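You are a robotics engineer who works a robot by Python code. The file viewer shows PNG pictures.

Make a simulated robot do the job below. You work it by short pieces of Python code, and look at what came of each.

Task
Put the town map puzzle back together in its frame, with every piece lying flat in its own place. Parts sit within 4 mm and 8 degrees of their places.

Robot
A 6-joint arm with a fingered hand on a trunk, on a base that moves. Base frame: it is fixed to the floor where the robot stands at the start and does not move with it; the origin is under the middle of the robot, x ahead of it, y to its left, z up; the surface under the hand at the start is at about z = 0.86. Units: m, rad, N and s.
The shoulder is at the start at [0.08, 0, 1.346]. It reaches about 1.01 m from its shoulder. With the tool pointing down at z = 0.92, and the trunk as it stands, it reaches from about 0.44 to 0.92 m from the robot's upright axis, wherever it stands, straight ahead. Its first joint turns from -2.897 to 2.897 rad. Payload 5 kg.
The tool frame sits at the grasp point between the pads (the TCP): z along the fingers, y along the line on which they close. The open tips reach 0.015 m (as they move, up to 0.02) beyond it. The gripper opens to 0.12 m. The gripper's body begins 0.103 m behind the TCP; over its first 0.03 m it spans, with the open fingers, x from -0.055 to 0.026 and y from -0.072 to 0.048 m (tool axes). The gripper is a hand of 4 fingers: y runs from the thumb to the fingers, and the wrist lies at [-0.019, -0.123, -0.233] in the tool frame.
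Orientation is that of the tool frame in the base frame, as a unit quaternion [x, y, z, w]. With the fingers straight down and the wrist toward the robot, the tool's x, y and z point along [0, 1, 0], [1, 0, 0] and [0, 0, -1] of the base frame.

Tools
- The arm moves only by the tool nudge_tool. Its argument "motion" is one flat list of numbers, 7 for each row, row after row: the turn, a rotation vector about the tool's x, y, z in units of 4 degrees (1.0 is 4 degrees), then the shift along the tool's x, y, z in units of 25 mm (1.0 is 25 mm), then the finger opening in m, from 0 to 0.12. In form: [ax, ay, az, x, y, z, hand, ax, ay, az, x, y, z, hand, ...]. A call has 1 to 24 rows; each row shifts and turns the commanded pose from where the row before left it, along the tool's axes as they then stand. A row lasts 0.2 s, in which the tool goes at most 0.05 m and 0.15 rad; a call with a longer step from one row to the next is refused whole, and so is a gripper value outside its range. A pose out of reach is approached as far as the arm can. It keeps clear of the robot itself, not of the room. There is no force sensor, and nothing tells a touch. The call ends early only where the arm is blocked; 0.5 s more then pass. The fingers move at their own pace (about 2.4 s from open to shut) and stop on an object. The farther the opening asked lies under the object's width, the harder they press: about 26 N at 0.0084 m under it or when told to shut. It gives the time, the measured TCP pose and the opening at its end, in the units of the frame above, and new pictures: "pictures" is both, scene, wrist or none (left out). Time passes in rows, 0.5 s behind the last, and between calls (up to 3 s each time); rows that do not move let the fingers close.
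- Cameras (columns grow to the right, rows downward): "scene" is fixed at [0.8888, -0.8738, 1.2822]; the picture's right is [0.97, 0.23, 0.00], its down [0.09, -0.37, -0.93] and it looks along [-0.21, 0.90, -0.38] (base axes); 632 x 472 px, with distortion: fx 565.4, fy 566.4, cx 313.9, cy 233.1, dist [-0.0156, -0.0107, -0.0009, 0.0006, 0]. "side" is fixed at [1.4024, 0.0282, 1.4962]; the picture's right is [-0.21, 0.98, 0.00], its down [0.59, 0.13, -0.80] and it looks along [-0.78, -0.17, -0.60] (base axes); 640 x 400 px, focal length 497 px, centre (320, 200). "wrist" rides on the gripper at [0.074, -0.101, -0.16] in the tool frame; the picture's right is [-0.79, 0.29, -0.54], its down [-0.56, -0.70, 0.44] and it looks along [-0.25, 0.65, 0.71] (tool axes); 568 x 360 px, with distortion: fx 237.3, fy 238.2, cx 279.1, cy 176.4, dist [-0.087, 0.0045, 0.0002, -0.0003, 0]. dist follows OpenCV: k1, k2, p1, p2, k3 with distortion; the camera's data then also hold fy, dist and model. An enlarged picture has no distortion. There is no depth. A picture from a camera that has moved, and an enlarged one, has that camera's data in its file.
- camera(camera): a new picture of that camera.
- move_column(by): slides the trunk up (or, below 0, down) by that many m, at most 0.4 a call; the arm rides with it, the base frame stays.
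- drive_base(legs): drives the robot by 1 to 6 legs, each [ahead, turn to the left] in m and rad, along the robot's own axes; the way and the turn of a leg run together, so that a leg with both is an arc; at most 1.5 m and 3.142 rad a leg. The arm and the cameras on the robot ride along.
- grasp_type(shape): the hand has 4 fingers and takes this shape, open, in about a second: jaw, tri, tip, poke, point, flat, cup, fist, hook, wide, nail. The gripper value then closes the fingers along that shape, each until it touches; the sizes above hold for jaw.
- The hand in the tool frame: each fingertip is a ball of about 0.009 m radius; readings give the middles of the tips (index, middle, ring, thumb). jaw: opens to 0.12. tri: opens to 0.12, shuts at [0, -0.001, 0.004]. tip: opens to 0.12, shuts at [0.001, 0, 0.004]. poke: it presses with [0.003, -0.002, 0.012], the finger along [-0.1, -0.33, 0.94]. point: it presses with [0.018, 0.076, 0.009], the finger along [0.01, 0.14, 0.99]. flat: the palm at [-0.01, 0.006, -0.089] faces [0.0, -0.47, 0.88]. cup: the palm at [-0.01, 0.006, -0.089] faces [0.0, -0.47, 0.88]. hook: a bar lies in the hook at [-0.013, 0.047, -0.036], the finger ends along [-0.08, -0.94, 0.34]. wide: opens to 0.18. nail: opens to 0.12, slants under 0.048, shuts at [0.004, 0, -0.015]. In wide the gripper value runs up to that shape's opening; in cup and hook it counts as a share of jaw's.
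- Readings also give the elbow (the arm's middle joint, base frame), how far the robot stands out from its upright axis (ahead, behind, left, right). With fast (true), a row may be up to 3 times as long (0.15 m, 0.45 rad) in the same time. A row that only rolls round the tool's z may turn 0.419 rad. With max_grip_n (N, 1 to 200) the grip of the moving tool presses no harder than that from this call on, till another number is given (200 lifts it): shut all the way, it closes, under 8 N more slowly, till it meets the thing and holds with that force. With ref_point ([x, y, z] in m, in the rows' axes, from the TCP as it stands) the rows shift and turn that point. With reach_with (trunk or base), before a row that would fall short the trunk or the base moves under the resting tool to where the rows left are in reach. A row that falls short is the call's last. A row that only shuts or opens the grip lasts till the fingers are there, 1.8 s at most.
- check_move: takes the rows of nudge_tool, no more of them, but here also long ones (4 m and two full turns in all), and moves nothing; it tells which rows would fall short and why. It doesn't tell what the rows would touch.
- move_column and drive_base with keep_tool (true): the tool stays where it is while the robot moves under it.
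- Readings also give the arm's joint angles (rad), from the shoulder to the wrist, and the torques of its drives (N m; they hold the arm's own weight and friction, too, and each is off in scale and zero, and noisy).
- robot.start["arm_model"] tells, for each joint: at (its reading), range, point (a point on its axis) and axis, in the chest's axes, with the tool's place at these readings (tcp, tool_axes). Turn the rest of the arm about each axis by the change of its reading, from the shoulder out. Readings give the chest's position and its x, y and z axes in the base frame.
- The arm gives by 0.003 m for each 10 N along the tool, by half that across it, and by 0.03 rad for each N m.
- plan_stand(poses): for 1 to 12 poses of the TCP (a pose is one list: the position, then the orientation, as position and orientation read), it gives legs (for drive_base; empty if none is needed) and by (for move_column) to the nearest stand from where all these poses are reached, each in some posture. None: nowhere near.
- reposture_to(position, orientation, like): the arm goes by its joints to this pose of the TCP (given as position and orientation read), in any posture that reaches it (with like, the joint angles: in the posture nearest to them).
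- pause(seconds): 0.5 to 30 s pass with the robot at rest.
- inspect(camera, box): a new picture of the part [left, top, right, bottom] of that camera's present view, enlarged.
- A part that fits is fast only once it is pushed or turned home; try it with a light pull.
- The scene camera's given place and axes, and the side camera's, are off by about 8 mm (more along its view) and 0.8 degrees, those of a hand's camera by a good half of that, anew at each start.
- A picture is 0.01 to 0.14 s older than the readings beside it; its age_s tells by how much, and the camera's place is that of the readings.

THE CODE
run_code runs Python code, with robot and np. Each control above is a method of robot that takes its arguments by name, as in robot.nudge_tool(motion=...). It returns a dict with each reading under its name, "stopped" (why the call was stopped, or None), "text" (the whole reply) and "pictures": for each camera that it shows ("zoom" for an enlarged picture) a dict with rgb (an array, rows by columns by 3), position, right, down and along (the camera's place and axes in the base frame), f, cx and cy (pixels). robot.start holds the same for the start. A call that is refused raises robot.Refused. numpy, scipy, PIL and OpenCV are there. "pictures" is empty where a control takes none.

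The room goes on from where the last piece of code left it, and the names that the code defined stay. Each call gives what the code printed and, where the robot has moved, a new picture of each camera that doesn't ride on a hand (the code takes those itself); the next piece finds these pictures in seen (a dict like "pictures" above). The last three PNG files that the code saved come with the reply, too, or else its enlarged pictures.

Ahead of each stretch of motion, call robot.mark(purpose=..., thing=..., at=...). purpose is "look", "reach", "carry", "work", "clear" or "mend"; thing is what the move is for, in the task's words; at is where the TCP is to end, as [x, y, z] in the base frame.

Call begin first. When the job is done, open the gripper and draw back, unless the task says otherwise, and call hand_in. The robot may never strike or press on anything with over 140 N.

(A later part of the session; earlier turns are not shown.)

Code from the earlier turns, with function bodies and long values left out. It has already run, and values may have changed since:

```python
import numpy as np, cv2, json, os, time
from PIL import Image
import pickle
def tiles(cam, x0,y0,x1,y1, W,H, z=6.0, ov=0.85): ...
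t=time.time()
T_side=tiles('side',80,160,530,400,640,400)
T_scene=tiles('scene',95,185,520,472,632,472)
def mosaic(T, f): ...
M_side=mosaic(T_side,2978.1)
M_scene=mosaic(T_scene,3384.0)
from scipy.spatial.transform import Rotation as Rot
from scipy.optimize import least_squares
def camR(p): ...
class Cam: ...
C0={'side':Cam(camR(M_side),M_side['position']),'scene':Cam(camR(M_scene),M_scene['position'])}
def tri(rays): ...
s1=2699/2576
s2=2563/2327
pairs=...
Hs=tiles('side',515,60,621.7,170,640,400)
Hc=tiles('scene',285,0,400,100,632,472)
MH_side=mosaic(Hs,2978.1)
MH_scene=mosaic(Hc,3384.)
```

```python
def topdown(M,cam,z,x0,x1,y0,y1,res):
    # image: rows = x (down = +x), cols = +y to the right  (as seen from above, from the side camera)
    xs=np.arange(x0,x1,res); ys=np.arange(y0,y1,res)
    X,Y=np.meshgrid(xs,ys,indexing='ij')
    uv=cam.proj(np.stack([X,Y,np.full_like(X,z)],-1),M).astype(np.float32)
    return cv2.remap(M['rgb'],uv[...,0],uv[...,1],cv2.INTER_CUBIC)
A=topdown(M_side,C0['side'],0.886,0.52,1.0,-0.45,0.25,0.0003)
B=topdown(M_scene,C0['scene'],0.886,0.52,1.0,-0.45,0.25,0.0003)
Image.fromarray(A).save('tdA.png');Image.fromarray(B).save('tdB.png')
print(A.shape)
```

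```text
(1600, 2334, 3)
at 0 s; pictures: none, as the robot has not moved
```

View /workdir/runs/start0/tdA.png

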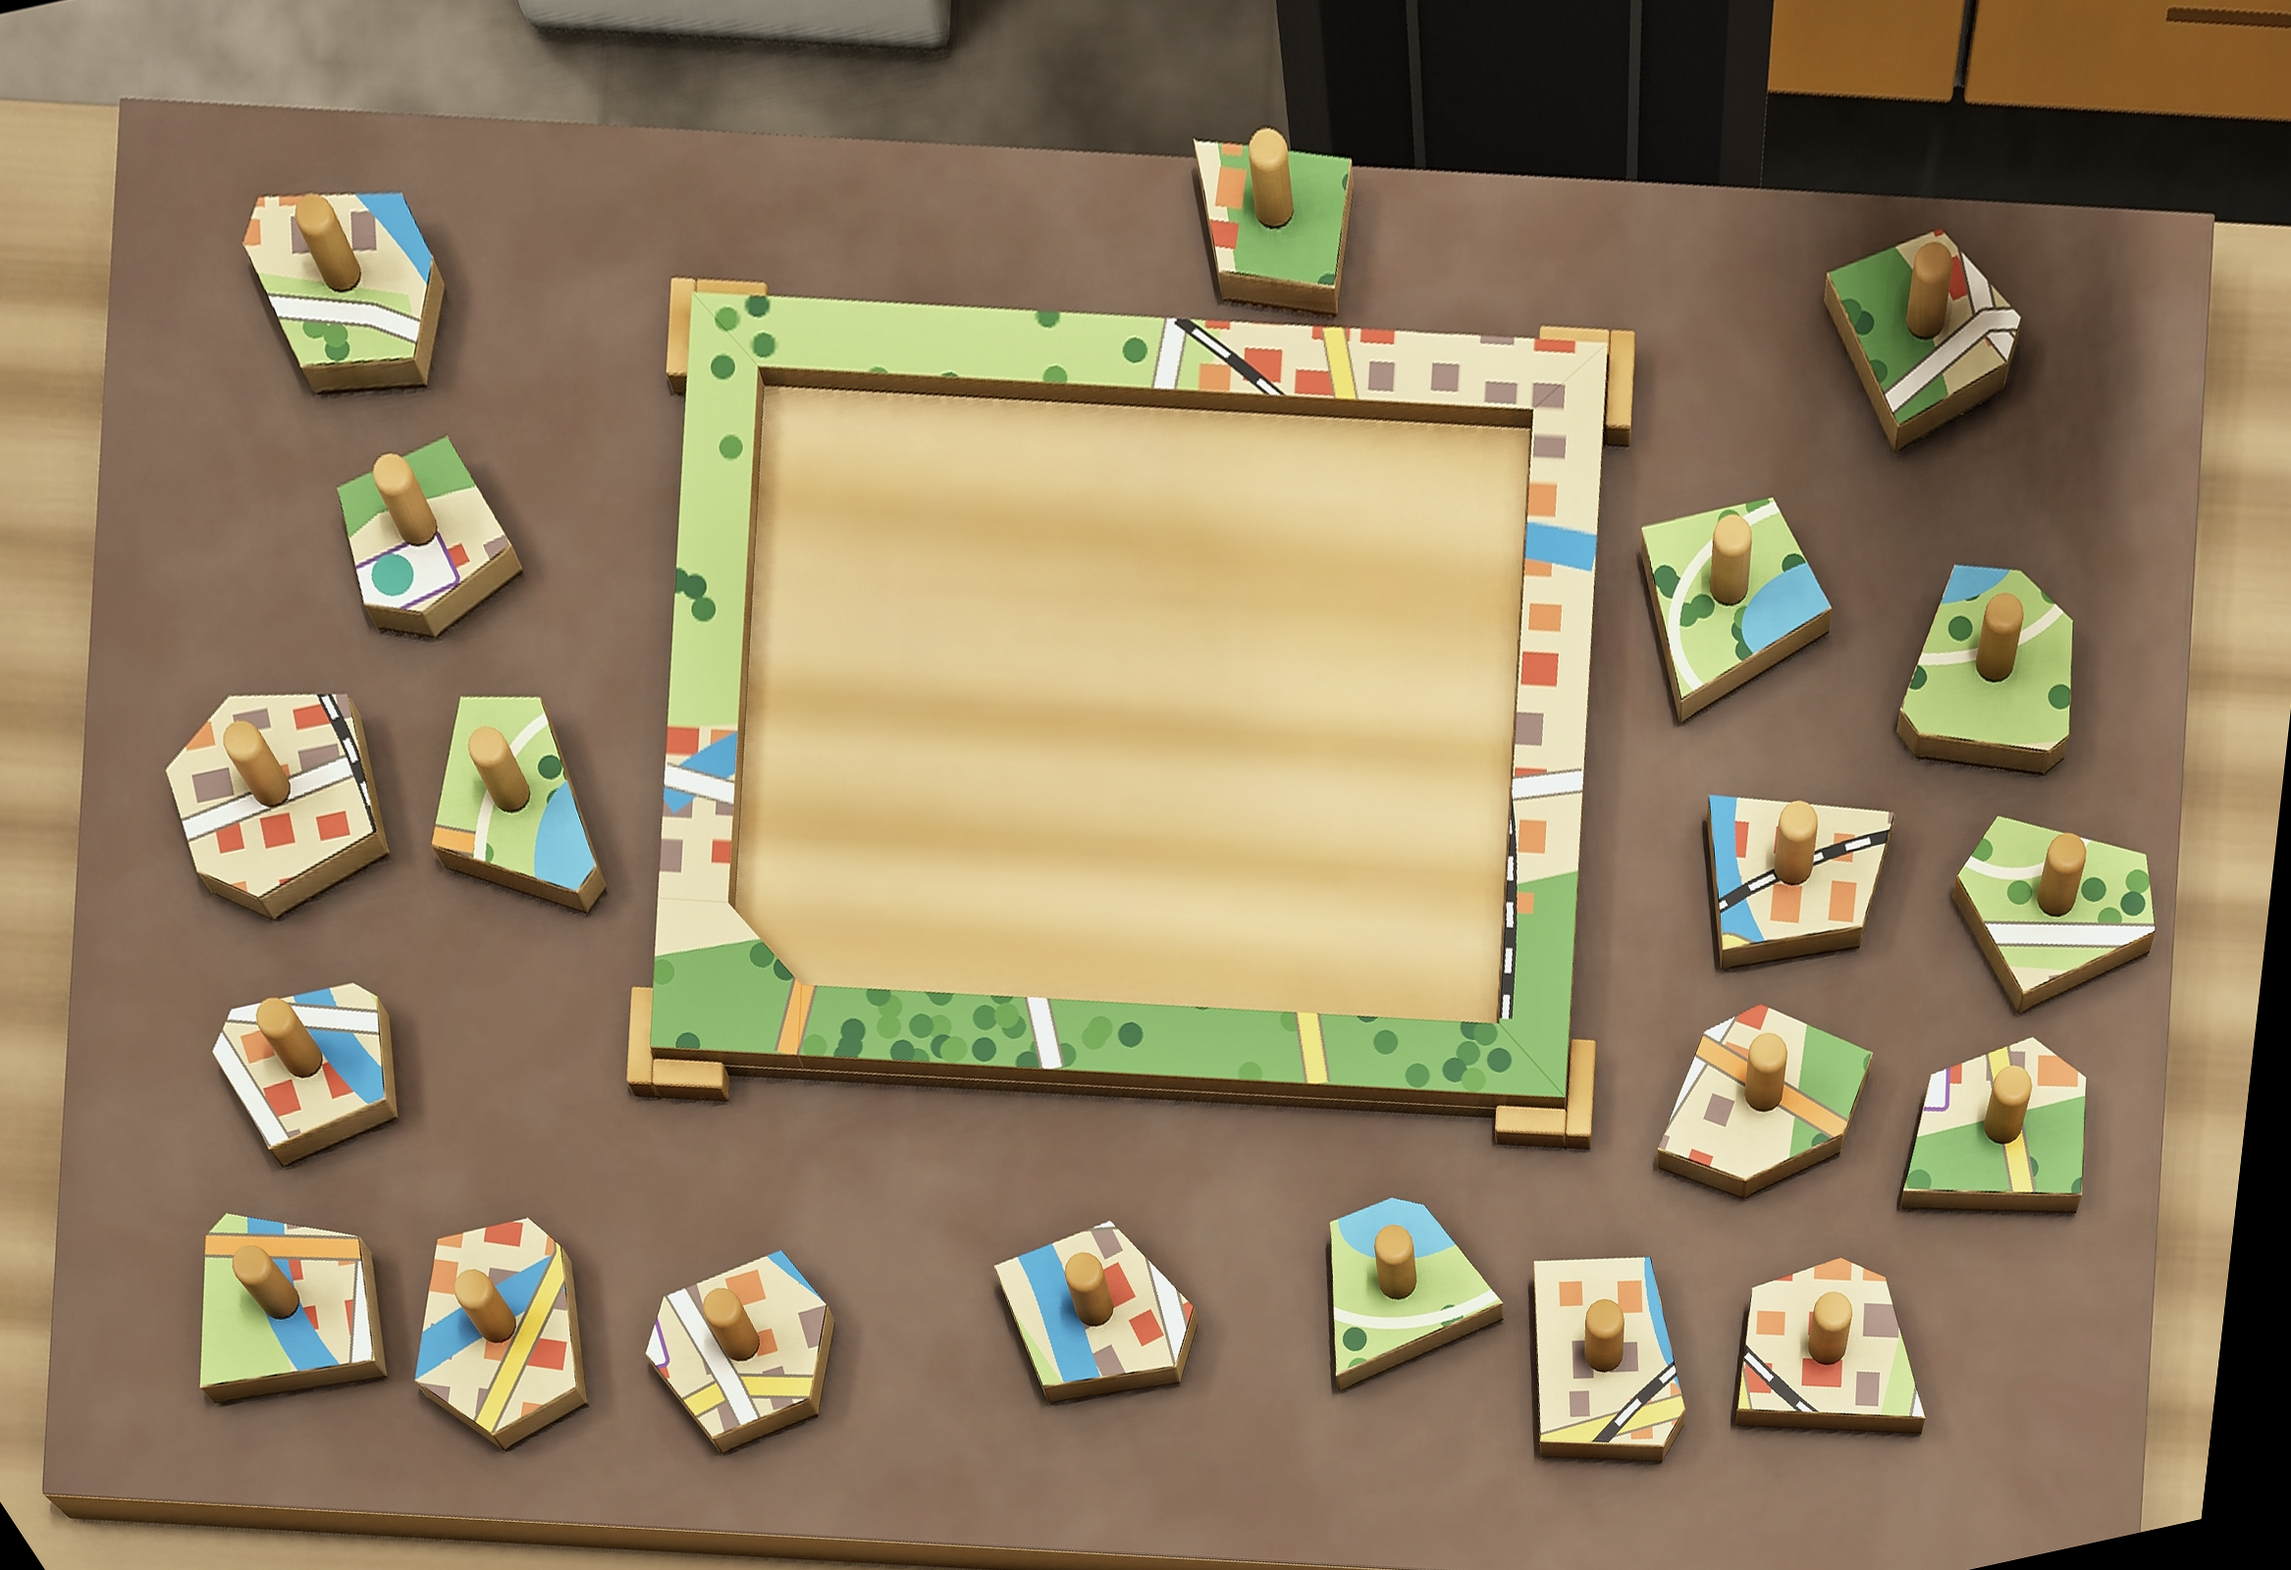

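View /workdir/runs/start0/tdB.png

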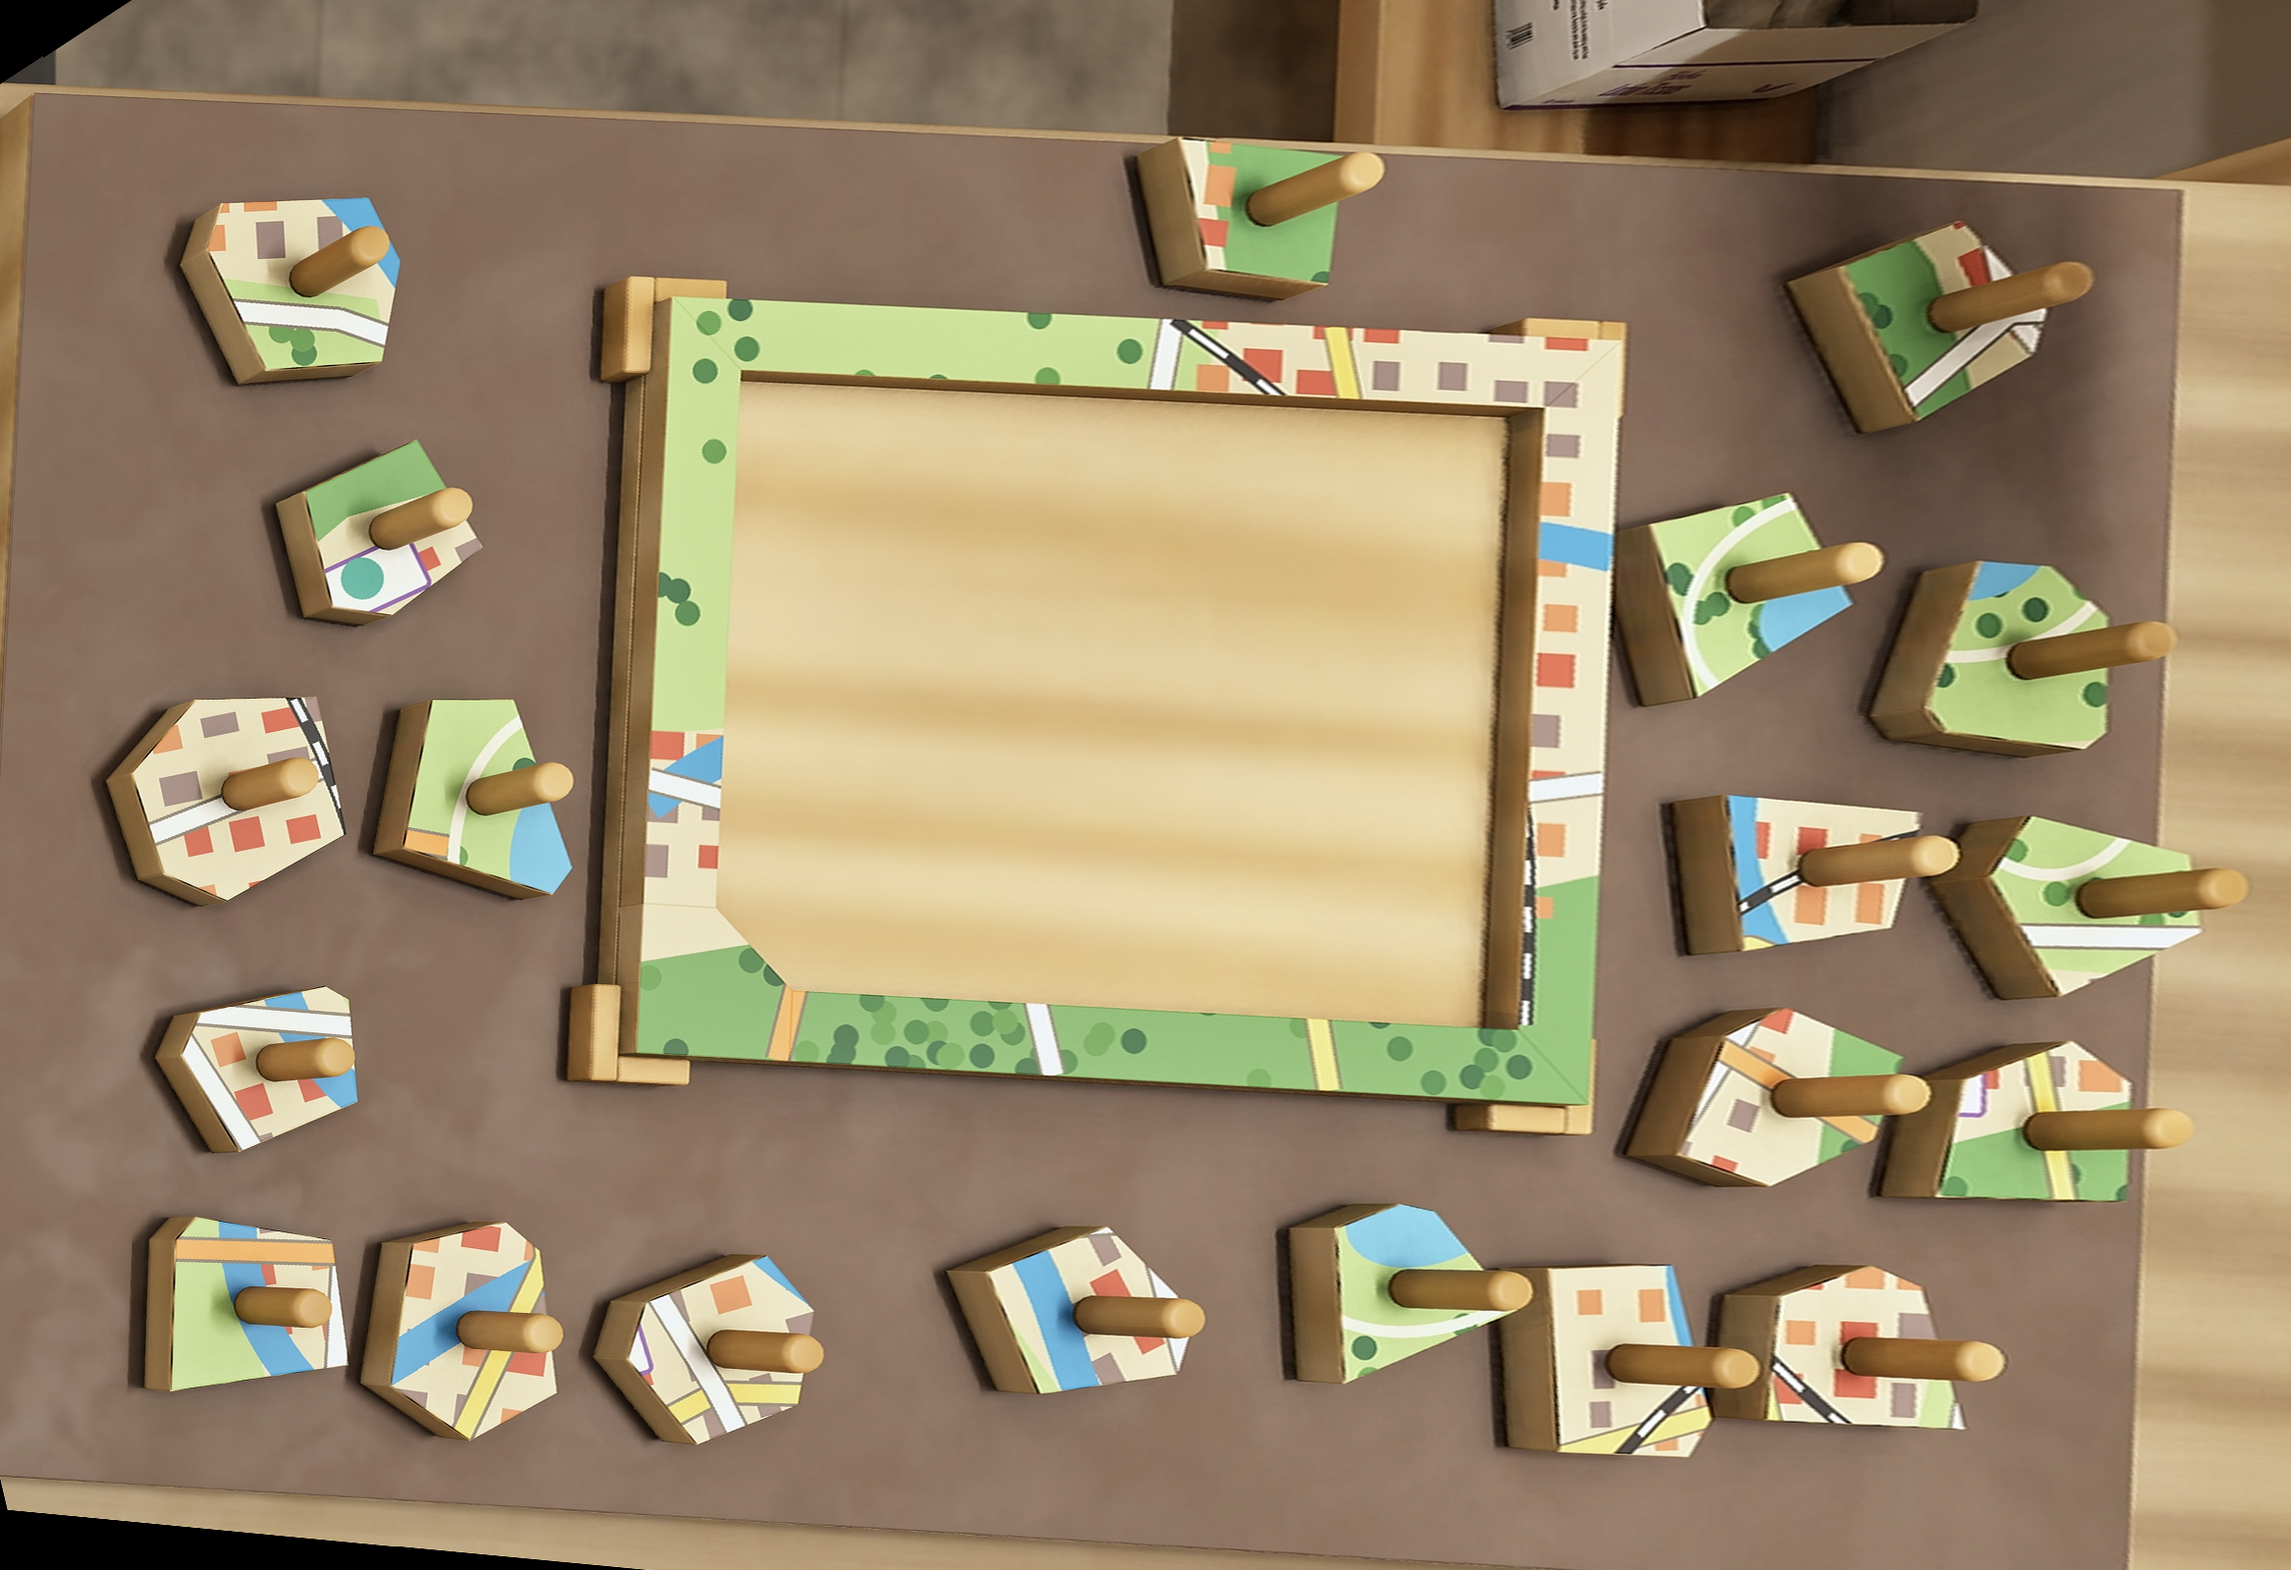

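```python
V={0:[(262,199),(408,196),(440,262),(420,362),(313,371),(246,245)],
1:[(342,495),(455,443),(520,551),(431,619),(369,613)],
2:[(232,706),(353,705),(381,843),(267,907),(198,884),(168,778)],
3:[(467,708),(548,708),(606,877),(588,904),(438,858)],
4:[(233,1024),(359,997),(383,1011),(390,1116),(274,1162),(216,1066)],
5:[(229,1231),(366,1253),(379,1379),(203,1407),(210,1250)],
6:[(444,1257),(536,1235),(567,1263),(582,1408),(502,1456),(421,1400)],
7:[(669,1320),(793,1269),(839,1323),(823,1420),(724,1460),(654,1372)],
8:[(1009,1283),(1127,1239),(1210,1325),(1192,1388),(1056,1407)],
9:[(1349,1239),(1412,1215),(1444,1222),(1523,1323),(1356,1397)],
10:[(1556,1279),(1675,1276),(1709,1430),(1687,1467),(1562,1462)],
11:[(1777,1305),(1867,1276),(1913,1296),(1952,1439),(1762,1430)],
12:[(1730,1047),(1786,1019),(1899,1069),(1870,1151),(1771,1198),(1682,1166)],
13:[(1960,1089),(2061,1052),(2116,1091),(2111,1212),(1931,1208)],
14:[(1733,807),(1921,824),(1888,940),(1747,964)],
15:[(2026,828),(2177,866),(2186,946),(2052,1006),(1985,892)],
16:[(1983,573),(2050,578),(2102,629),(2098,746),(2078,762),(1947,745),(1928,722)],
17:[(1665,535),(1799,505),(1857,617),(1707,710)],
18:[(1853,277),(1968,233),(2049,321),(2040,365),(1926,429)],
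19:[(1211,142),(1371,161),(1357,291),(1237,275)]}
KN=[(348,278),(426,537),(277,801),(520,807),(310,1077),(286,1321),(506,1345),(753,1364),(1111,1329),(1418,1302),(1628,1375),(1854,1368),(1789,1111),(2033,1144),(1819,881),(2086,912),(2023,674),(1754,597),(1953,326),(1293,214)]
FIN=[(769,372),(1555,416),(1520,1038),(812,998),(739,915)]
FOUT=[(702,296),(1632,348),(1587,1114),(660,1062)]
sc=2334/2324
def td2w(p,z=0.886):
    p=np.asarray(p,float); return np.stack([0.52+p[...,1]*0.0003,-0.45+p[...,0]*0.0003,np.full(p.shape[:-1],z)],-1)
def w2td(P):
    P=np.asarray(P); return np.stack([(P[...,1]+0.45)/0.0003,(P[...,0]-0.52)/0.0003],-1)
def area_c(P):
    x,y=P[:,0],P[:,1]; cr=x*np.roll(y,-1)-np.roll(x,-1)*y; a=cr.sum()/2
    return a,np.array([((x+np.roll(x,-1))*cr).sum(),((y+np.roll(y,-1))*cr).sum()])/(6*a)
tot=0
for i in V:
    P=td2w(np.array(V[i])*sc)[:,:2]; a,c=area_c(P); tot+=abs(a)
    print(i,round(abs(a)*1e6),((td2w(np.array(KN[i])*sc)[:2]-c)*1000).round(1))
print(tot,area_c(td2w(np.array(FIN)*sc)[:,:2]))
def knobmask(shape,k,cam,r=0.0075,h=0.019,z=0.886):
    m=np.zeros(shape,np.uint8)
    for hh in np.linspace(0,h,12):
        c=np.array([k[0],k[1],z+hh]); d=c-cam.pos; g=cam.pos+d*(z-cam.pos[2])/d[2]
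        cv2.circle(m,tuple(w2td(g).round().astype(int).tolist()),int(r/0.0003),255,-1)
    return m
gA=cv2.cvtColor(A,cv2.COLOR_RGB2GRAY).astype(np.float32); gB=cv2.cvtColor(B,cv2.COLOR_RGB2GRAY).astype(np.float32)
Af=cv2.GaussianBlur(A.astype(np.float32),(0,0),1.5); Bf=cv2.GaussianBlur(B.astype(np.float32),(0,0),1.2)
from scipy.ndimage import map_coordinates
def samp(I,p): 
    p=np.asarray(p,np.float32).reshape(-1,2)
    return np.stack([map_coordinates(I[...,c],[p[:,1],p[:,0]],order=1,mode='nearest') for c in range(3)],-1)
matches={}
for i in V:
    m=np.zeros(gA.shape,np.uint8); cv2.fillPoly(m,[(np.array(V[i])*sc).round().astype(np.int32)],255)
    m=cv2.erode(m,np.ones((9,9),np.uint8))
    k=td2w(np.array(KN[i])*sc)
    m[knobmask(m.shape,k,C0['side'])>0]=0; m[knobmask(m.shape,k,C0['scene'])>0]=0
    yy,xx=np.nonzero(m[::2,::2]); p=np.stack([xx,yy],1)*2.0; c=p.mean(0)
    a=samp(Af,p)
    def cost(d):
        b=Bf[(p[:,1]+d[1]).astype(int),np.clip((p[:,0]+d[0]).astype(int),0,2333)]
        return np.abs((a-a.mean(0))-(b-b.mean(0))).mean()
    d0=min([(dx,dy) for dx in range(-50,56,2) for dy in range(-8,14,2)],key=cost)
    def res(x):
        q=p+x[:2]+(p-c)*np.array([0.04,0.005]); b=samp(Bf,q)
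        X=np.c_[b,np.ones(len(b))]; co=np.linalg.lstsq(X,a,rcond=None)[0]
        return (X@co-a).ravel()
    s=least_squares(res,np.array(d0,float),loss='soft_l1',f_scale=8,diff_step=None,x_scale=1,jac=lambda x:np.stack([(res(x+e)-res(x-e))/0.6 for e in np.eye(2)*0.3],1))
    matches[i]=(c,c+s.x); print(i,d0,s.x.round(2),np.abs(s.fun).mean().round(1))
```

```text
0 2394 [ 0.3 -0.1]
1 1808 [0.4 0.3]
2 2900 [0.4 0.5]
3 2012 [0.3 0.2]
4 1825 [1.  0.3]
5 2273 [0.6 0.1]
6 2386 [0.4 0.6]
7 2115 [0.2 0.4]
8 2041 [0.4 0.3]
9 1772 [0.5 0.2]
10 2281 [0.5 0.3]
11 2125 [0.7 0.3]
12 2245 [ 0.3 -0.1]
13 2106 [0.6 0.4]
14 2035 [0.2 0.2]
15 2093 [0.2 0.1]
16 2262 [ 0.2 -0. ]
17 2129 [0.2 0. ]
18 2029 [ 0.2 -0. ]
19 1662 [-0.  -0.3]
0.042493606830424836 (np.float64(-0.044210230028976255), array([ 0.73187217, -0.10438724]))
0 (-34, 4) [-34.15   4.63] 3.4
1 (-30, 4) [-30.82   3.51] 3.3
2 (-32, 4) [-33.03   4.2 ] 4.3
3 (-26, 4) [-25.86   2.95] 2.3
4 (-30, 4) [-28.48   3.91] 4.0
5 (-28, 4) [-28.57   4.86] 2.0
6 (-22, 6) [-22.07   5.87] 3.6
7 (-14, 8) [-14.22   7.12] 2.6
8 (-2, 8) [-2.09  7.81] 2.5
9 (10, 8) [10.77  8.62] 2.2
10 (22, 12) [22.25 11.24] 4.3
11 (32, 12) [33.13 11.03] 4.2
12 (26, 6) [26.05  5.4 ] 2.6
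13 (40, 6) [39.68  6.16] 3.2
14 (22, 2) [24.35  1.55] 4.0
15 (36, 2) [38.19  2.13] 2.7
16 (30, -2) [30.62 -2.36] 2.4
17 (14, -2) [16.06 -2.61] 3.1
18 (22, -6) [22.05 -6.45] 4.2
19 (-12, -2) [-9.8  -2.06] 2.8
at 0 s; pictures: none, as the robot has not moved
```

```python
obsA=np.array([C0['side'].proj(td2w(matches[i][0]),M_side) for i in V])
obsB=np.array([C0['scene'].proj(td2w(matches[i][1]),M_scene) for i in V])
st=robot.start
def tool_R(q): return Rot.from_quat(q).as_matrix()
R0=tool_R(st['orientation']); tips0=np.array(st['position'])+np.array(st['fingertips'])@R0.T
print(tips0.round(4))
print(C0['side'].proj(tips0,MH_side).round(0),C0['scene'].proj(tips0,MH_scene).round(0))
def cams_from(x): return {'side':C0['side'].adj(x[:6]),'scene':C0['scene'].adj(x[6:12])}
def res_plane(x):
    C=cams_from(x); z=x[12]
    Pa=C['side'].onz(obsA,M_side,z)
    return (C['scene'].proj(Pa,M_scene)-obsB).ravel()
def prior(x): 
    sg=np.array([0.008]*3+[0.006]*3); return np.r_[x[:6]/sg,x[6:12]/sg]
s=least_squares(lambda x:np.r_[res_plane(x)/0.3,prior(x)],np.r_[np.zeros(12),0.886],x_scale=0.01)
print(s.x.round(4)); print(res_plane(s.x).reshape(-1,2).round(2))
C1=cams_from(s.x); x1=s.x
print(C1['side'].proj(tips0,MH_side).round(0),C1['scene'].proj(tips0,MH_scene).round(0))
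```

```text
[[0.7444 0.2428 1.1301]
 [0.7445 0.2209 1.13  ]
 [0.7454 0.1976 1.1342]
 [0.607  0.2342 1.1313]]
[[327. 551.]
 [228. 541.]
 [129. 517.]
 [204. 283.]] [[535. 522.]
 [526. 531.]
 [520. 528.]
 [117. 508.]]
[-2.000e-04 -5.000e-04  1.100e-03  2.000e-03 -1.000e-03 -6.000e-04
 -1.330e-02  7.500e-03  3.000e-03 -2.000e-03  1.000e-03  6.000e-04
  8.758e-01]
[[ 0.16  0.23]
 [-0.18  0.09]
 [-0.46 -1.26]
 [ 0.11  0.41]
 [-0.01  0.86]
 [ 0.44 -0.59]
 [ 0.2   0.18]
 [-0.1   0.35]
 [ 0.02  0.12]
 [-0.31  0.14]
 [-0.9  -0.05]
 [ 0.06 -0.31]
 [ 0.29  0.04]
 [ 0.49 -0.13]
 [-0.02  0.24]
 [-0.2  -0.23]
 [ 0.32 -0.22]
 [ 0.33  0.11]
 [-0.17  0.22]
 [-0.08 -0.18]]
[[335. 544.]
 [236. 535.]
 [137. 510.]
 [211. 277.]] [[558. 480.]
 [549. 489.]
 [542. 486.]
 [137. 470.]]
at 0 s; pictures: none, as the robot has not moved
```

```python
def crop(M,x0,y0,x1,y1,s): return cv2.resize(M['rgb'][y0:y1,x0:x1],None,fx=s,fy=s,interpolation=cv2.INTER_CUBIC)
Image.fromarray(crop(M_scene,1950,1200,2350,1540,3)).save('a.png')
Image.fromarray(crop(M_side,1780,980,2340,1290,2.5)).save('b.png')
Image.fromarray(crop(M_scene,1540,740,1900,1010,3.5)).save('c.png')
```

```text
at 0 s; pictures: a.png, b.png, c.png
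```

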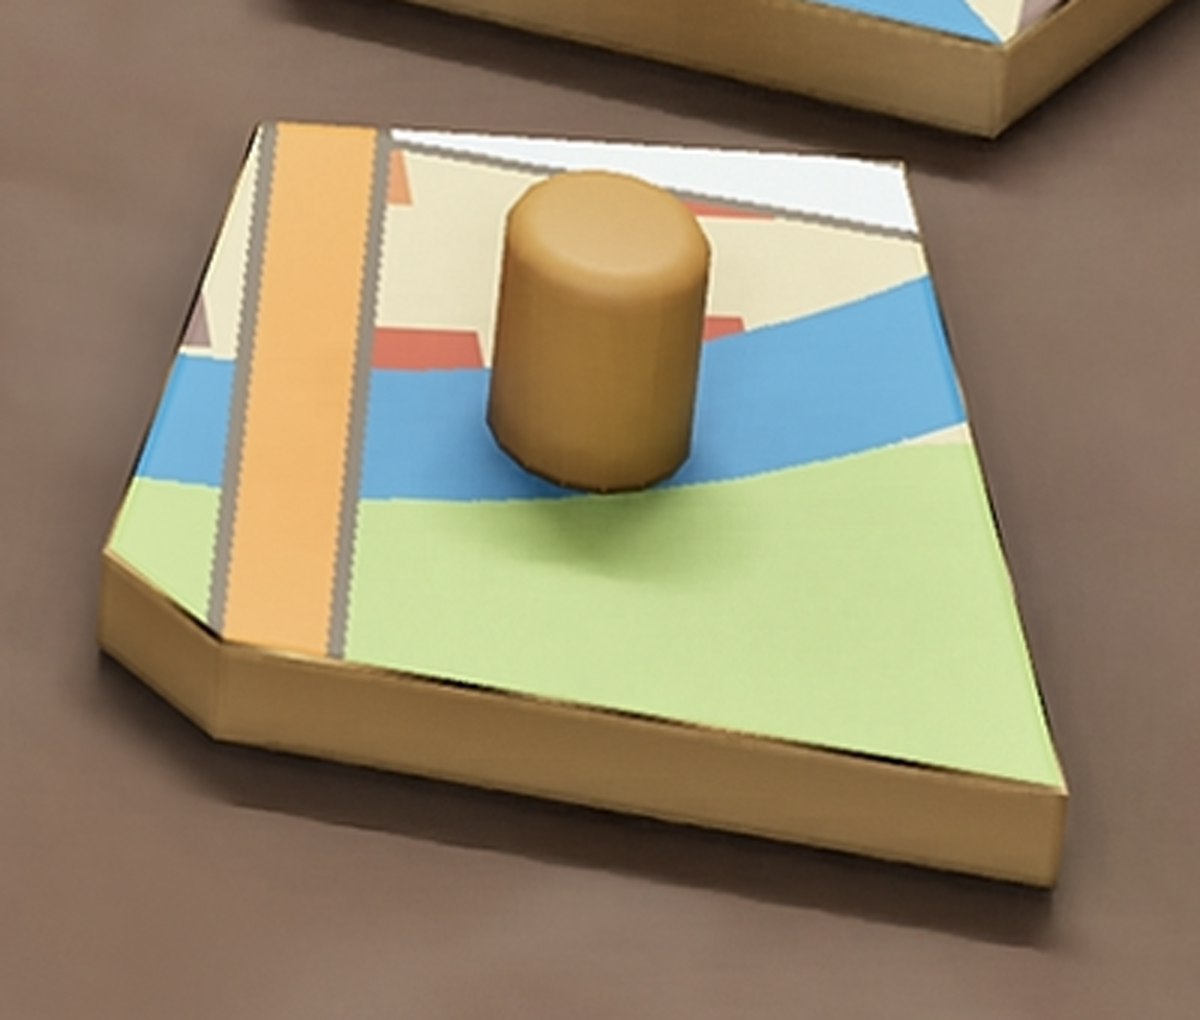

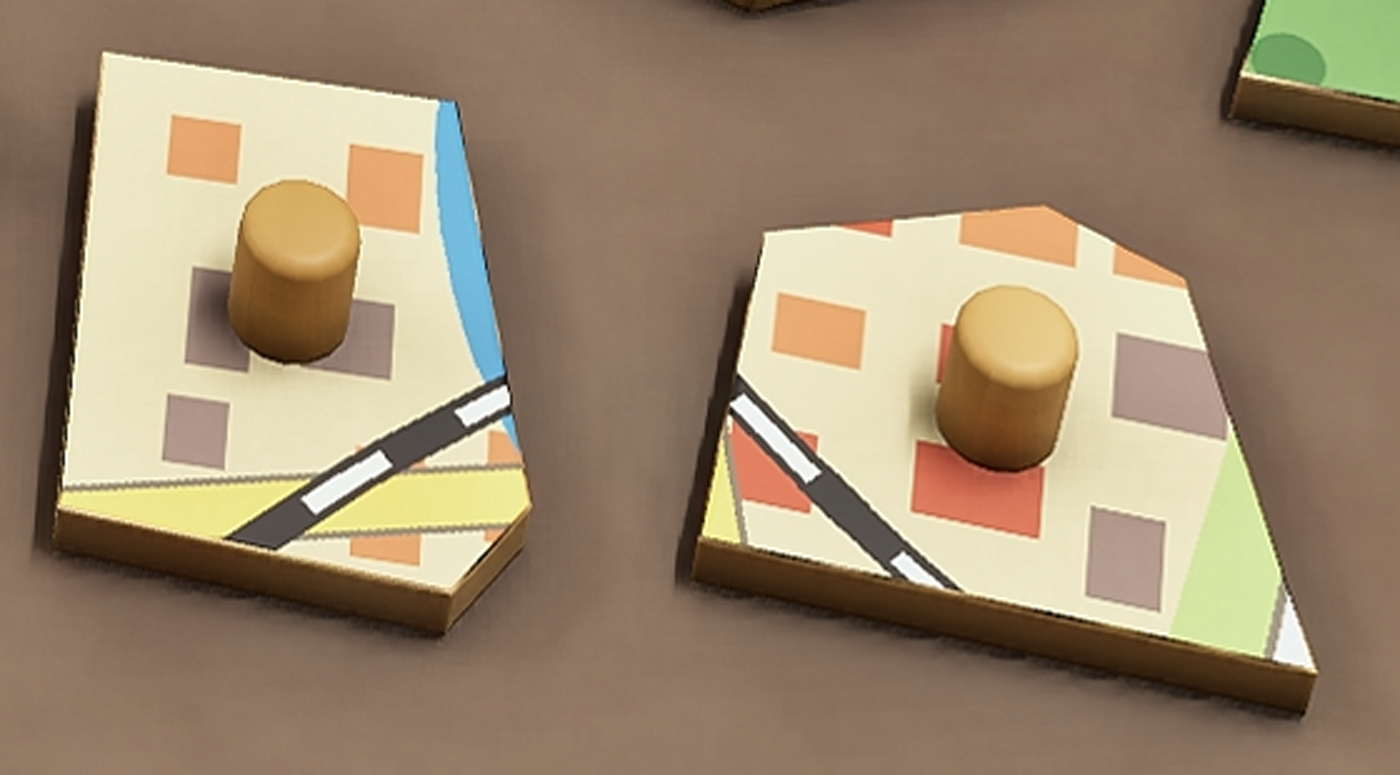

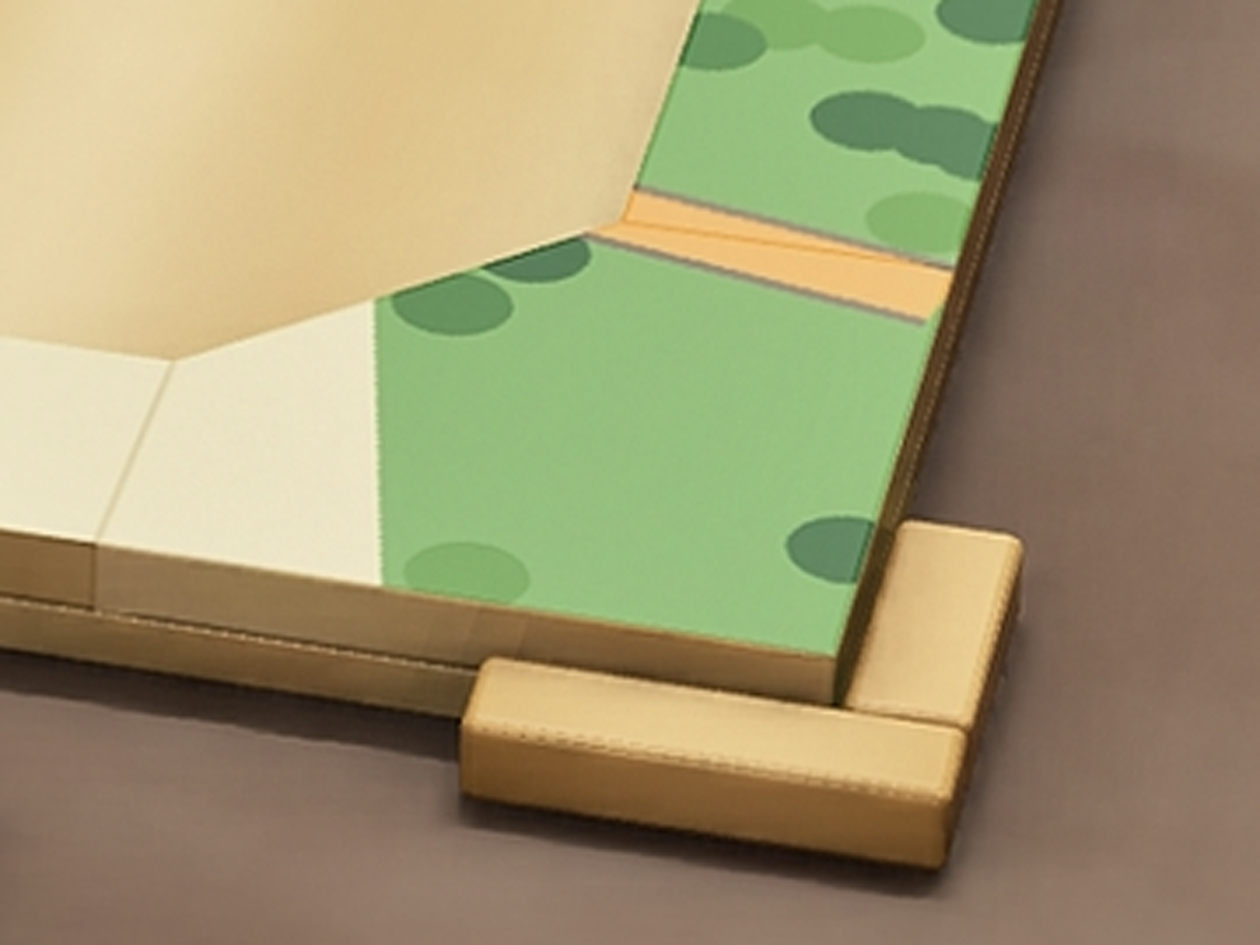

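```python
ZT=float(x1[12]); C=C1
MM={'side':M_side,'scene':M_scene}
def sampW(M,cam,P,img=None):
    uv=cam.proj(P,M); sh=uv.shape[:-1]
    I=M['rgb'] if img is None else img
    uv=uv.reshape(-1,2)
    out=np.stack([map_coordinates(I[...,c],[uv[:,1],uv[:,0]],order=1,mode='constant',output=np.float32) for c in range(3)],-1)
    return out.reshape(sh+(3,))
def conv(p,z): # tdA display px -> vision frame
    uv=C0['side'].proj(td2w(np.array(p,float)*sc),M_side); return C['side'].onz(uv,M_side,z)[...,:2]
def ccw(P): return P if area_c(P)[0]>0 else P[::-1].copy()
POLY0={i:ccw(conv(V[i],ZT)) for i in V}
def hidden_by_knob(P,k,cam,zb,r=0.0068,h=0.0185):
    hid=np.zeros(P.shape[:-1],bool)
    for hh in np.linspace(0,h,10):
        d=cam.pos-P; t=(zb+hh-P[...,2])/d[...,2]; g=P+d*t[...,None]
        hid|=(np.linalg.norm(g[...,:2]-k,axis=-1)<r)&(t>=-1e-9)
    return hid
from scipy.ndimage import gaussian_filter1d
def edge_pts(M,cam,a,b,z,rng=0.0012,knobs=(),step=0.0004,sign=1,margin=0.0012):
    L=np.linalg.norm(b-a); t=(b-a)/L; n=np.array([t[1],-t[0]])*sign
    ss=np.arange(margin,L-margin,step); oo=np.arange(-rng,rng+1e-9,0.00004)
    P=a+ss[:,None,None]*t+oo[None,:,None]*n; P=np.concatenate([P,np.full(P.shape[:2]+(1,),z)],-1)
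    I=sampW(M,cam,P); g=np.linalg.norm(gaussian_filter1d(I,2.5,axis=1,order=1),axis=-1)
    ok=np.ones(len(ss),bool)
    for k in knobs: ok&=~hidden_by_knob(P,k,cam,z).any(1)
    j=g.argmax(1)
    return ss[ok],oo[j][ok],g.max(1)[ok],n,I
def robust_line(s,o):
    if len(s)<4: return None
    f=least_squares(lambda x:(x[0]+x[1]*(s-s.mean())-o)*1e4,[np.median(o),0],loss='cauchy',f_scale=0.7,x_scale=[1e-4,1e-2])
    return f.x[0]-f.x[1]*s.mean(),f.x[1],np.median(abs(f.fun))*1e-4
KC0={i:area_c(POLY0[i])[1] for i in V}
rows=[]
EDG={}
for i in V:
    P=POLY0[i]
    for e in range(len(P)):
        a,b=P[e],P[(e+1)%len(P)]; L=np.linalg.norm(b-a); rec={}
        for cn in C:
            s_,o_,g_,n,_=edge_pts(MM[cn],C[cn],a,b,ZT,knobs=list(KC0.values()))
            f=robust_line(s_,o_)
            v=C[cn].pos[:2]-(a+b)/2; facing=n@v/np.linalg.norm(v)
            if f: rec[cn]=(f[0],f[0]+f[1]*L,f[2],facing,len(s_),s_,o_)
        EDG[i,e]=rec
        if len(rec)==2: rows.append([i,e,L*1e3]+[v for cn in C for v in (rec[cn][0]*1e3,rec[cn][1]*1e3,rec[cn][2]*1e3,rec[cn][3])])
rows=np.array(rows); np.set_printoptions(suppress=True,linewidth=200)
print(rows[:40].round(2))
d=(rows[:,3]+rows[:,4]-rows[:,7]-rows[:,8])/2
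for nm,m in [('ff',(rows[:,6]<0)&(rows[:,10]<0)),('nf',(rows[:,6]>0)&(rows[:,10]<0)),('fn',(rows[:,6]<0)&(rows[:,10]>0)),('nn',(rows[:,6]>0)&(rows[:,10]>0))]:
    print(nm,m.sum(),np.median(d[m]).round(3),d[m].std().round(3))
```

```text
[[ 0.    0.   43.63  0.57  1.2   0.13  0.03  0.25  1.25  0.12  1.  ]
 [ 0.    1.   32.85 -0.61 -0.02  0.1   0.94 -0.57  0.02  0.02  0.37]
 [ 0.    2.   31.17 -0.32 -0.83  0.07  0.58 -0.24 -0.58  0.03 -0.78]
 [ 0.    3.   22.42 -0.41 -0.52  0.08 -0.04 -0.26 -0.12  0.07 -1.  ]
 [ 0.    4.   44.67  0.18 -0.11  0.09 -0.92  0.   -0.    0.16 -0.51]
 [ 0.    5.   14.89  0.03 -0.09  0.04 -0.71  0.52 -0.14  0.04  0.62]
 [ 1.    0.   19.06 -0.37  0.49  0.07  0.84 -0.16  0.38  0.1   0.42]
 [ 1.    1.   34.26 -0.33 -0.37  0.07  0.98 -0.34 -0.32  0.02 -0.31]
 [ 1.    2.   38.54 -0.69 -0.48  0.05 -0.12 -0.68 -0.29  0.06 -0.99]
 [ 1.    3.   38.05  0.5   0.27  0.11 -1.    0.36  0.21  0.03  0.02]
 [ 1.    4.   37.01  0.03  0.01  0.06 -0.25  0.   -0.22  0.06  0.99]
 [ 2.    0.   33.68  0.22 -0.5   0.06 -0.31  0.23 -0.55  0.03  1.  ]
 [ 2.    1.   22.25 -0.63  1.39  0.03  0.61 -0.73  1.38  0.02  0.51]
 [ 2.    2.   40.   -0.08 -0.27  0.1   1.   -0.15 -0.45  0.02 -0.3 ]
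 [ 2.    3.   43.05 -0.25 -0.37  0.12  0.31 -0.2  -0.26  0.08 -1.  ]
 [ 2.    4.   37.02  0.33  0.06  0.07 -0.87  0.49 -0.    0.03 -0.3 ]
 [ 2.    5.   29.46 -0.02 -0.41  0.03 -0.96  0.01 -0.39  0.02  0.51]
 [ 3.    0.   48.   -0.    0.    0.14  0.71 -0.6   0.13  0.06  0.47]
 [ 3.    1.    9.92 -0.97 -0.64  0.05  0.86 -1.02 -0.57  0.01 -0.72]
 [ 3.    2.   54.63 -0.87 -0.27  0.09  0.11 -0.73 -0.15  0.07 -0.99]
 [ 3.    3.   24.78  0.28  0.33  0.07 -0.9   0.37  0.32  0.03 -0.27]
 [ 3.    4.   46.71  0.18  0.32  0.03 -0.63  0.11  0.33  0.04  0.91]
 [ 4.    0.   34.3   0.47  0.31  0.08 -0.09  0.04  0.67  0.05  0.89]
 [ 4.    1.   38.18  0.85 -0.73  0.12  0.97  0.25 -0.84  0.02 -0.32]
 [ 4.    2.   32.18 -0.3  -0.67  0.05  0.48 -0.17 -0.5   0.05 -1.  ]
 [ 4.    3.    8.5  -0.07 -0.16  0.01 -0.46 -0.03 -0.06  0.01 -0.61]
 [ 4.    4.   39.43  0.13 -0.01  0.01 -0.93  0.07  0.03  0.03  0.08]
 [ 4.    5.   13.86 -0.34  0.21  0.05 -0.85 -0.43  0.15  0.03  0.88]
 [ 5.    0.   48.06  0.48  0.14  0.03 -0.69  0.41  0.12  0.04  1.  ]
 [ 5.    1.   54.54 -0.31 -0.03  0.08  0.86 -0.5  -0.19  0.03 -0.25]
 [ 5.    2.   38.74 -0.24 -1.07  0.03  0.52 -0.21 -0.98  0.04 -0.99]
 [ 5.    3.   42.46 -0.44 -0.01  0.05 -0.69 -0.31  0.13  0.02 -0.15]
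 [ 5.    4.    8.22  0.   -0.36  0.03 -0.99  0.69 -0.55  0.04  0.71]
 [ 6.    0.   30.13 -0.05  0.17  0.03  0.32 -0.    0.    0.04  0.48]
 [ 6.    1.   28.55 -0.89 -0.11  0.07  1.   -1.05 -0.29  0.02 -0.6 ]
 [ 6.    2.   44.58  0.54  0.17  0.07  0.45  0.58  0.24  0.06 -0.99]
 [ 6.    3.   12.78 -0.05 -0.22  0.03 -0.28 -0.   -0.11  0.02 -0.66]
 [ 6.    4.   28.94 -0.    0.    0.08 -0.94  0.06  0.17  0.02  0.24]
 [ 6.    5.   44.3   0.18  0.27  0.04 -0.71  0.16  0.28  0.07  0.99]
 [ 7.    0.   34.4  -0.    0.    0.08  0.14 -0.22  0.02  0.04  0.72]]
ff 28 -0.051 0.109
nf 30 0.071 0.131
fn 28 0.001 0.098
nn 19 0.054 0.135
at 0 s; pictures: none, as the robot has not moved
```

```python
def fit_edge(M,cam,a,b,z,rng=0.0012,knobs=(),sign=1,occ=None):
    L=np.linalg.norm(b-a); t=(b-a)/L; n=np.array([t[1],-t[0]])*sign
    mg=min(0.0012,L*0.15)
    ss=np.arange(mg,L-mg,max(0.0003,L/250)); do=0.00004; oo=np.arange(-rng,rng+1e-9,do)
    P=a+ss[:,None,None]*t+oo[None,:,None]*n; P=np.concatenate([P,np.full(P.shape[:2]+(1,),z)],-1)
    ok=np.ones(len(ss),bool)
    for k in knobs:
        if np.linalg.norm(k-(a+b)/2)<0.12: ok&=~hidden_by_knob(P[:,::10],k,cam,z).any(1)
    if ok.sum()<5: return None
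    P=P[ok]; ss=ss[ok]
    I=sampW(M,cam,P); g=np.linalg.norm(gaussian_filter1d(I,3,axis=1,order=1),axis=-1)
    g=g/(g.max(1,keepdims=True)+1.0)
    u=ss/L; N=len(oo); J0,J1=np.meshgrid(np.arange(N),np.arange(N),indexing='ij')
    idx=np.rint(J0[...,None]*(1-u)+J1[...,None]*u).astype(int)
    S=g[np.arange(len(u)),idx].mean(-1); S=cv2.GaussianBlur(S,(0,0),1.0)
    j0,j1=np.unravel_index(S.argmax(),S.shape)
    return oo[j0],oo[j1],S.max(),n,u.min(),u.max()
def isect(l1,l2):
    (a,b),(c,d)=l1,l2; t=np.linalg.solve(np.c_[b-a,c-d],c-a); return a+(b-a)*t[0]
def refine_poly(P,z,knobs,rng,sign=1,verbose=False):
    lines=[];dif=[]
    for e in range(len(P)):
        a,b=P[e],P[(e+1)%len(P)]; rowsA=[];rhs=[];oo=[]
        for cn in C:
            f=fit_edge(MM[cn],C[cn],a,b,z,rng,knobs,sign)
            if f is None: continue
            n=f[3]; v=C[cn].pos-np.r_[(a+b)/2,z]; v/=np.linalg.norm(v); fa=n@v[:2]
            w=(f[2]**2)*np.sqrt(1-fa**2)*(1 if fa<0 else 0.6)
            for u in (f[4],f[5]): rowsA.append([w*(1-u),w*u]); rhs.append(w*(f[0]*(1-u)+f[1]*u))
            oo.append((f[0]+f[1])/2)
        o=np.linalg.lstsq(np.array(rowsA),np.array(rhs),rcond=None)[0]
        lines.append((a+o[0]*n,b+o[1]*n)); dif.append(oo[0]-oo[-1])
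    return np.array([isect(lines[e-1],lines[e]) for e in range(len(P))]),np.array(dif)
POLY={}
for i in V:
    P,_=refine_poly(POLY0[i],ZT,list(KC0.values()),0.0015)
    P2,d=refine_poly(P,ZT,list(KC0.values()),0.0006); POLY[i]=P2
    print(i,(np.abs(P2-P).max()*1e3).round(2),(d*1e3).round(2),'len',(np.linalg.norm(np.roll(P2,-1,0)-P2,axis=1)*1e3).round(1))
# frame height by triangulating print features
ap=C0['side'].proj(td2w(np.array([(733,372),(741,454),(1151,355),(1466,382),(1562,679),(1521,1076),(1147,1049),(713,618)])*sc),M_side)
bp=C0['scene'].proj(td2w(np.array([(715,376),(724,457),(1146,356),(1473,381),(1578,680),(1541,1082),(1150,1056),(697,622)])*sc),M_scene)
for a,b in zip(ap,bp):
    X,e=tri([(C['side'].pos,C['side'].ray(a,M_side)),(C['scene'].pos,C['scene'].ray(b,M_scene))]); print(X.round(4),(X[2]-ZT).round(4),np.round(e[0],5))
```

```text
0 0.63 [ 0.12 -0.02 -0.16 -0.28  0.06 -0.18] len [41.8 35.1 31.5 22.2 44.4 14.9]
1 0.04 [ 0.1  -0.04 -0.1   0.08  0.12] len [18.2 34.7 38.7 37.5 36.7]
2 0.03 [ 0.02  0.08  0.12 -0.06 -0.04  0.  ] len [32.6 20.8 41.9 43.2 36.6 30. ]
3 0.03 [ 0.1  -0.02 -0.14 -0.04  0.04] len [47.3  9.9 54.9 24.6 46.4]
4 0.08 [ 0.22  0.3  -0.14 -0.08  0.02  0.06] len [34.5 38.1 31.7  8.  38.7 14.7]
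5 0.08 [ 0.04  0.16 -0.08 -0.14 -0.2 ] len [46.4 54.4 38.5 41.6  9.4]
6 0.07 [ 0.1   0.16 -0.06 -0.08 -0.06  0.04] len [29.3 29.9 43.9 13.2 28.8 44.2]
7 0.02 [ 0.08  0.12  0.06 -0.04 -0.1   0.  ] len [33.2 32.5 29.3 21.9 39.2 18.1]
8 0.03 [ 0.16 -0.04 -0.08 -0.04  0.  ] len [41.5 19.1 36.9 38.5 40.1]
9 0.04 [ 0.08  0.08  0.02 -0.08  0.  ] len [56.  38.4 10.3 20.3 47.1]
10 0.03 [ 0.36  0.24  0.18 -0.18 -0.18] len [37.7 13.3 47.9 36.  55.9]
11 0.05 [ 0.14  0.   -0.02 -0.28 -0.1 ] len [58.  44.8 15.2 28.7 37.6]
12 0.13 [ 0.04  0.12  0.28 -0.06  0.06  0.04] len [28.5 33.6 26.6 37.2 19.4 38.8]
13 0.02 [-0.02  0.04  0.   -0.02  0.02] len [54.8 35.9 20.7 33.6 36.5]
14 0.03 [ 0.08 -0.1  -0.06  0.04] len [43.8 36.4 57.6 47.6]
15 0.04 [ 0.04  0.08  0.02 -0.04  0.02] len [41.6 45.  23.7 47.5 22.2]
16 0.06 [ 0.12  0.1   0.   -0.14  0.02 -0.04 -0.02] len [ 9.7 40.5  7.9 35.4 22.5 20.5 47.2]
17 0.03 [ 0.04  0.02 -0.02 -0.02] len [54.2 38.4 41.5 54.6]
18 0.08 [ 0.02  0.06 -0.06  0.    0.02] len [39.9 14.3 36.9 38.4 52.1]
19 0.08 [ 0.22 -0.06 -0.18 -0.04] len [35.8 40.6 48.6 40.7]
[ 0.6243 -0.2347  0.8769] 0.001 1e-05
[ 0.6491 -0.2323  0.8768] 0.001 9e-05
[ 0.619  -0.107   0.8769] 0.001 2e-05
[ 0.6271 -0.0109  0.8768] 0.001 1e-05
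[0.7176 0.0186 0.8768] 0.0009 6e-05
[0.8386 0.0062 0.8767] 0.0009 0.00014
[ 0.8308 -0.1081  0.8768] 0.001 3e-05
[ 0.6993 -0.2407  0.8769] 0.001 5e-05
at 0 s; pictures: none, as the robot has not moved
```

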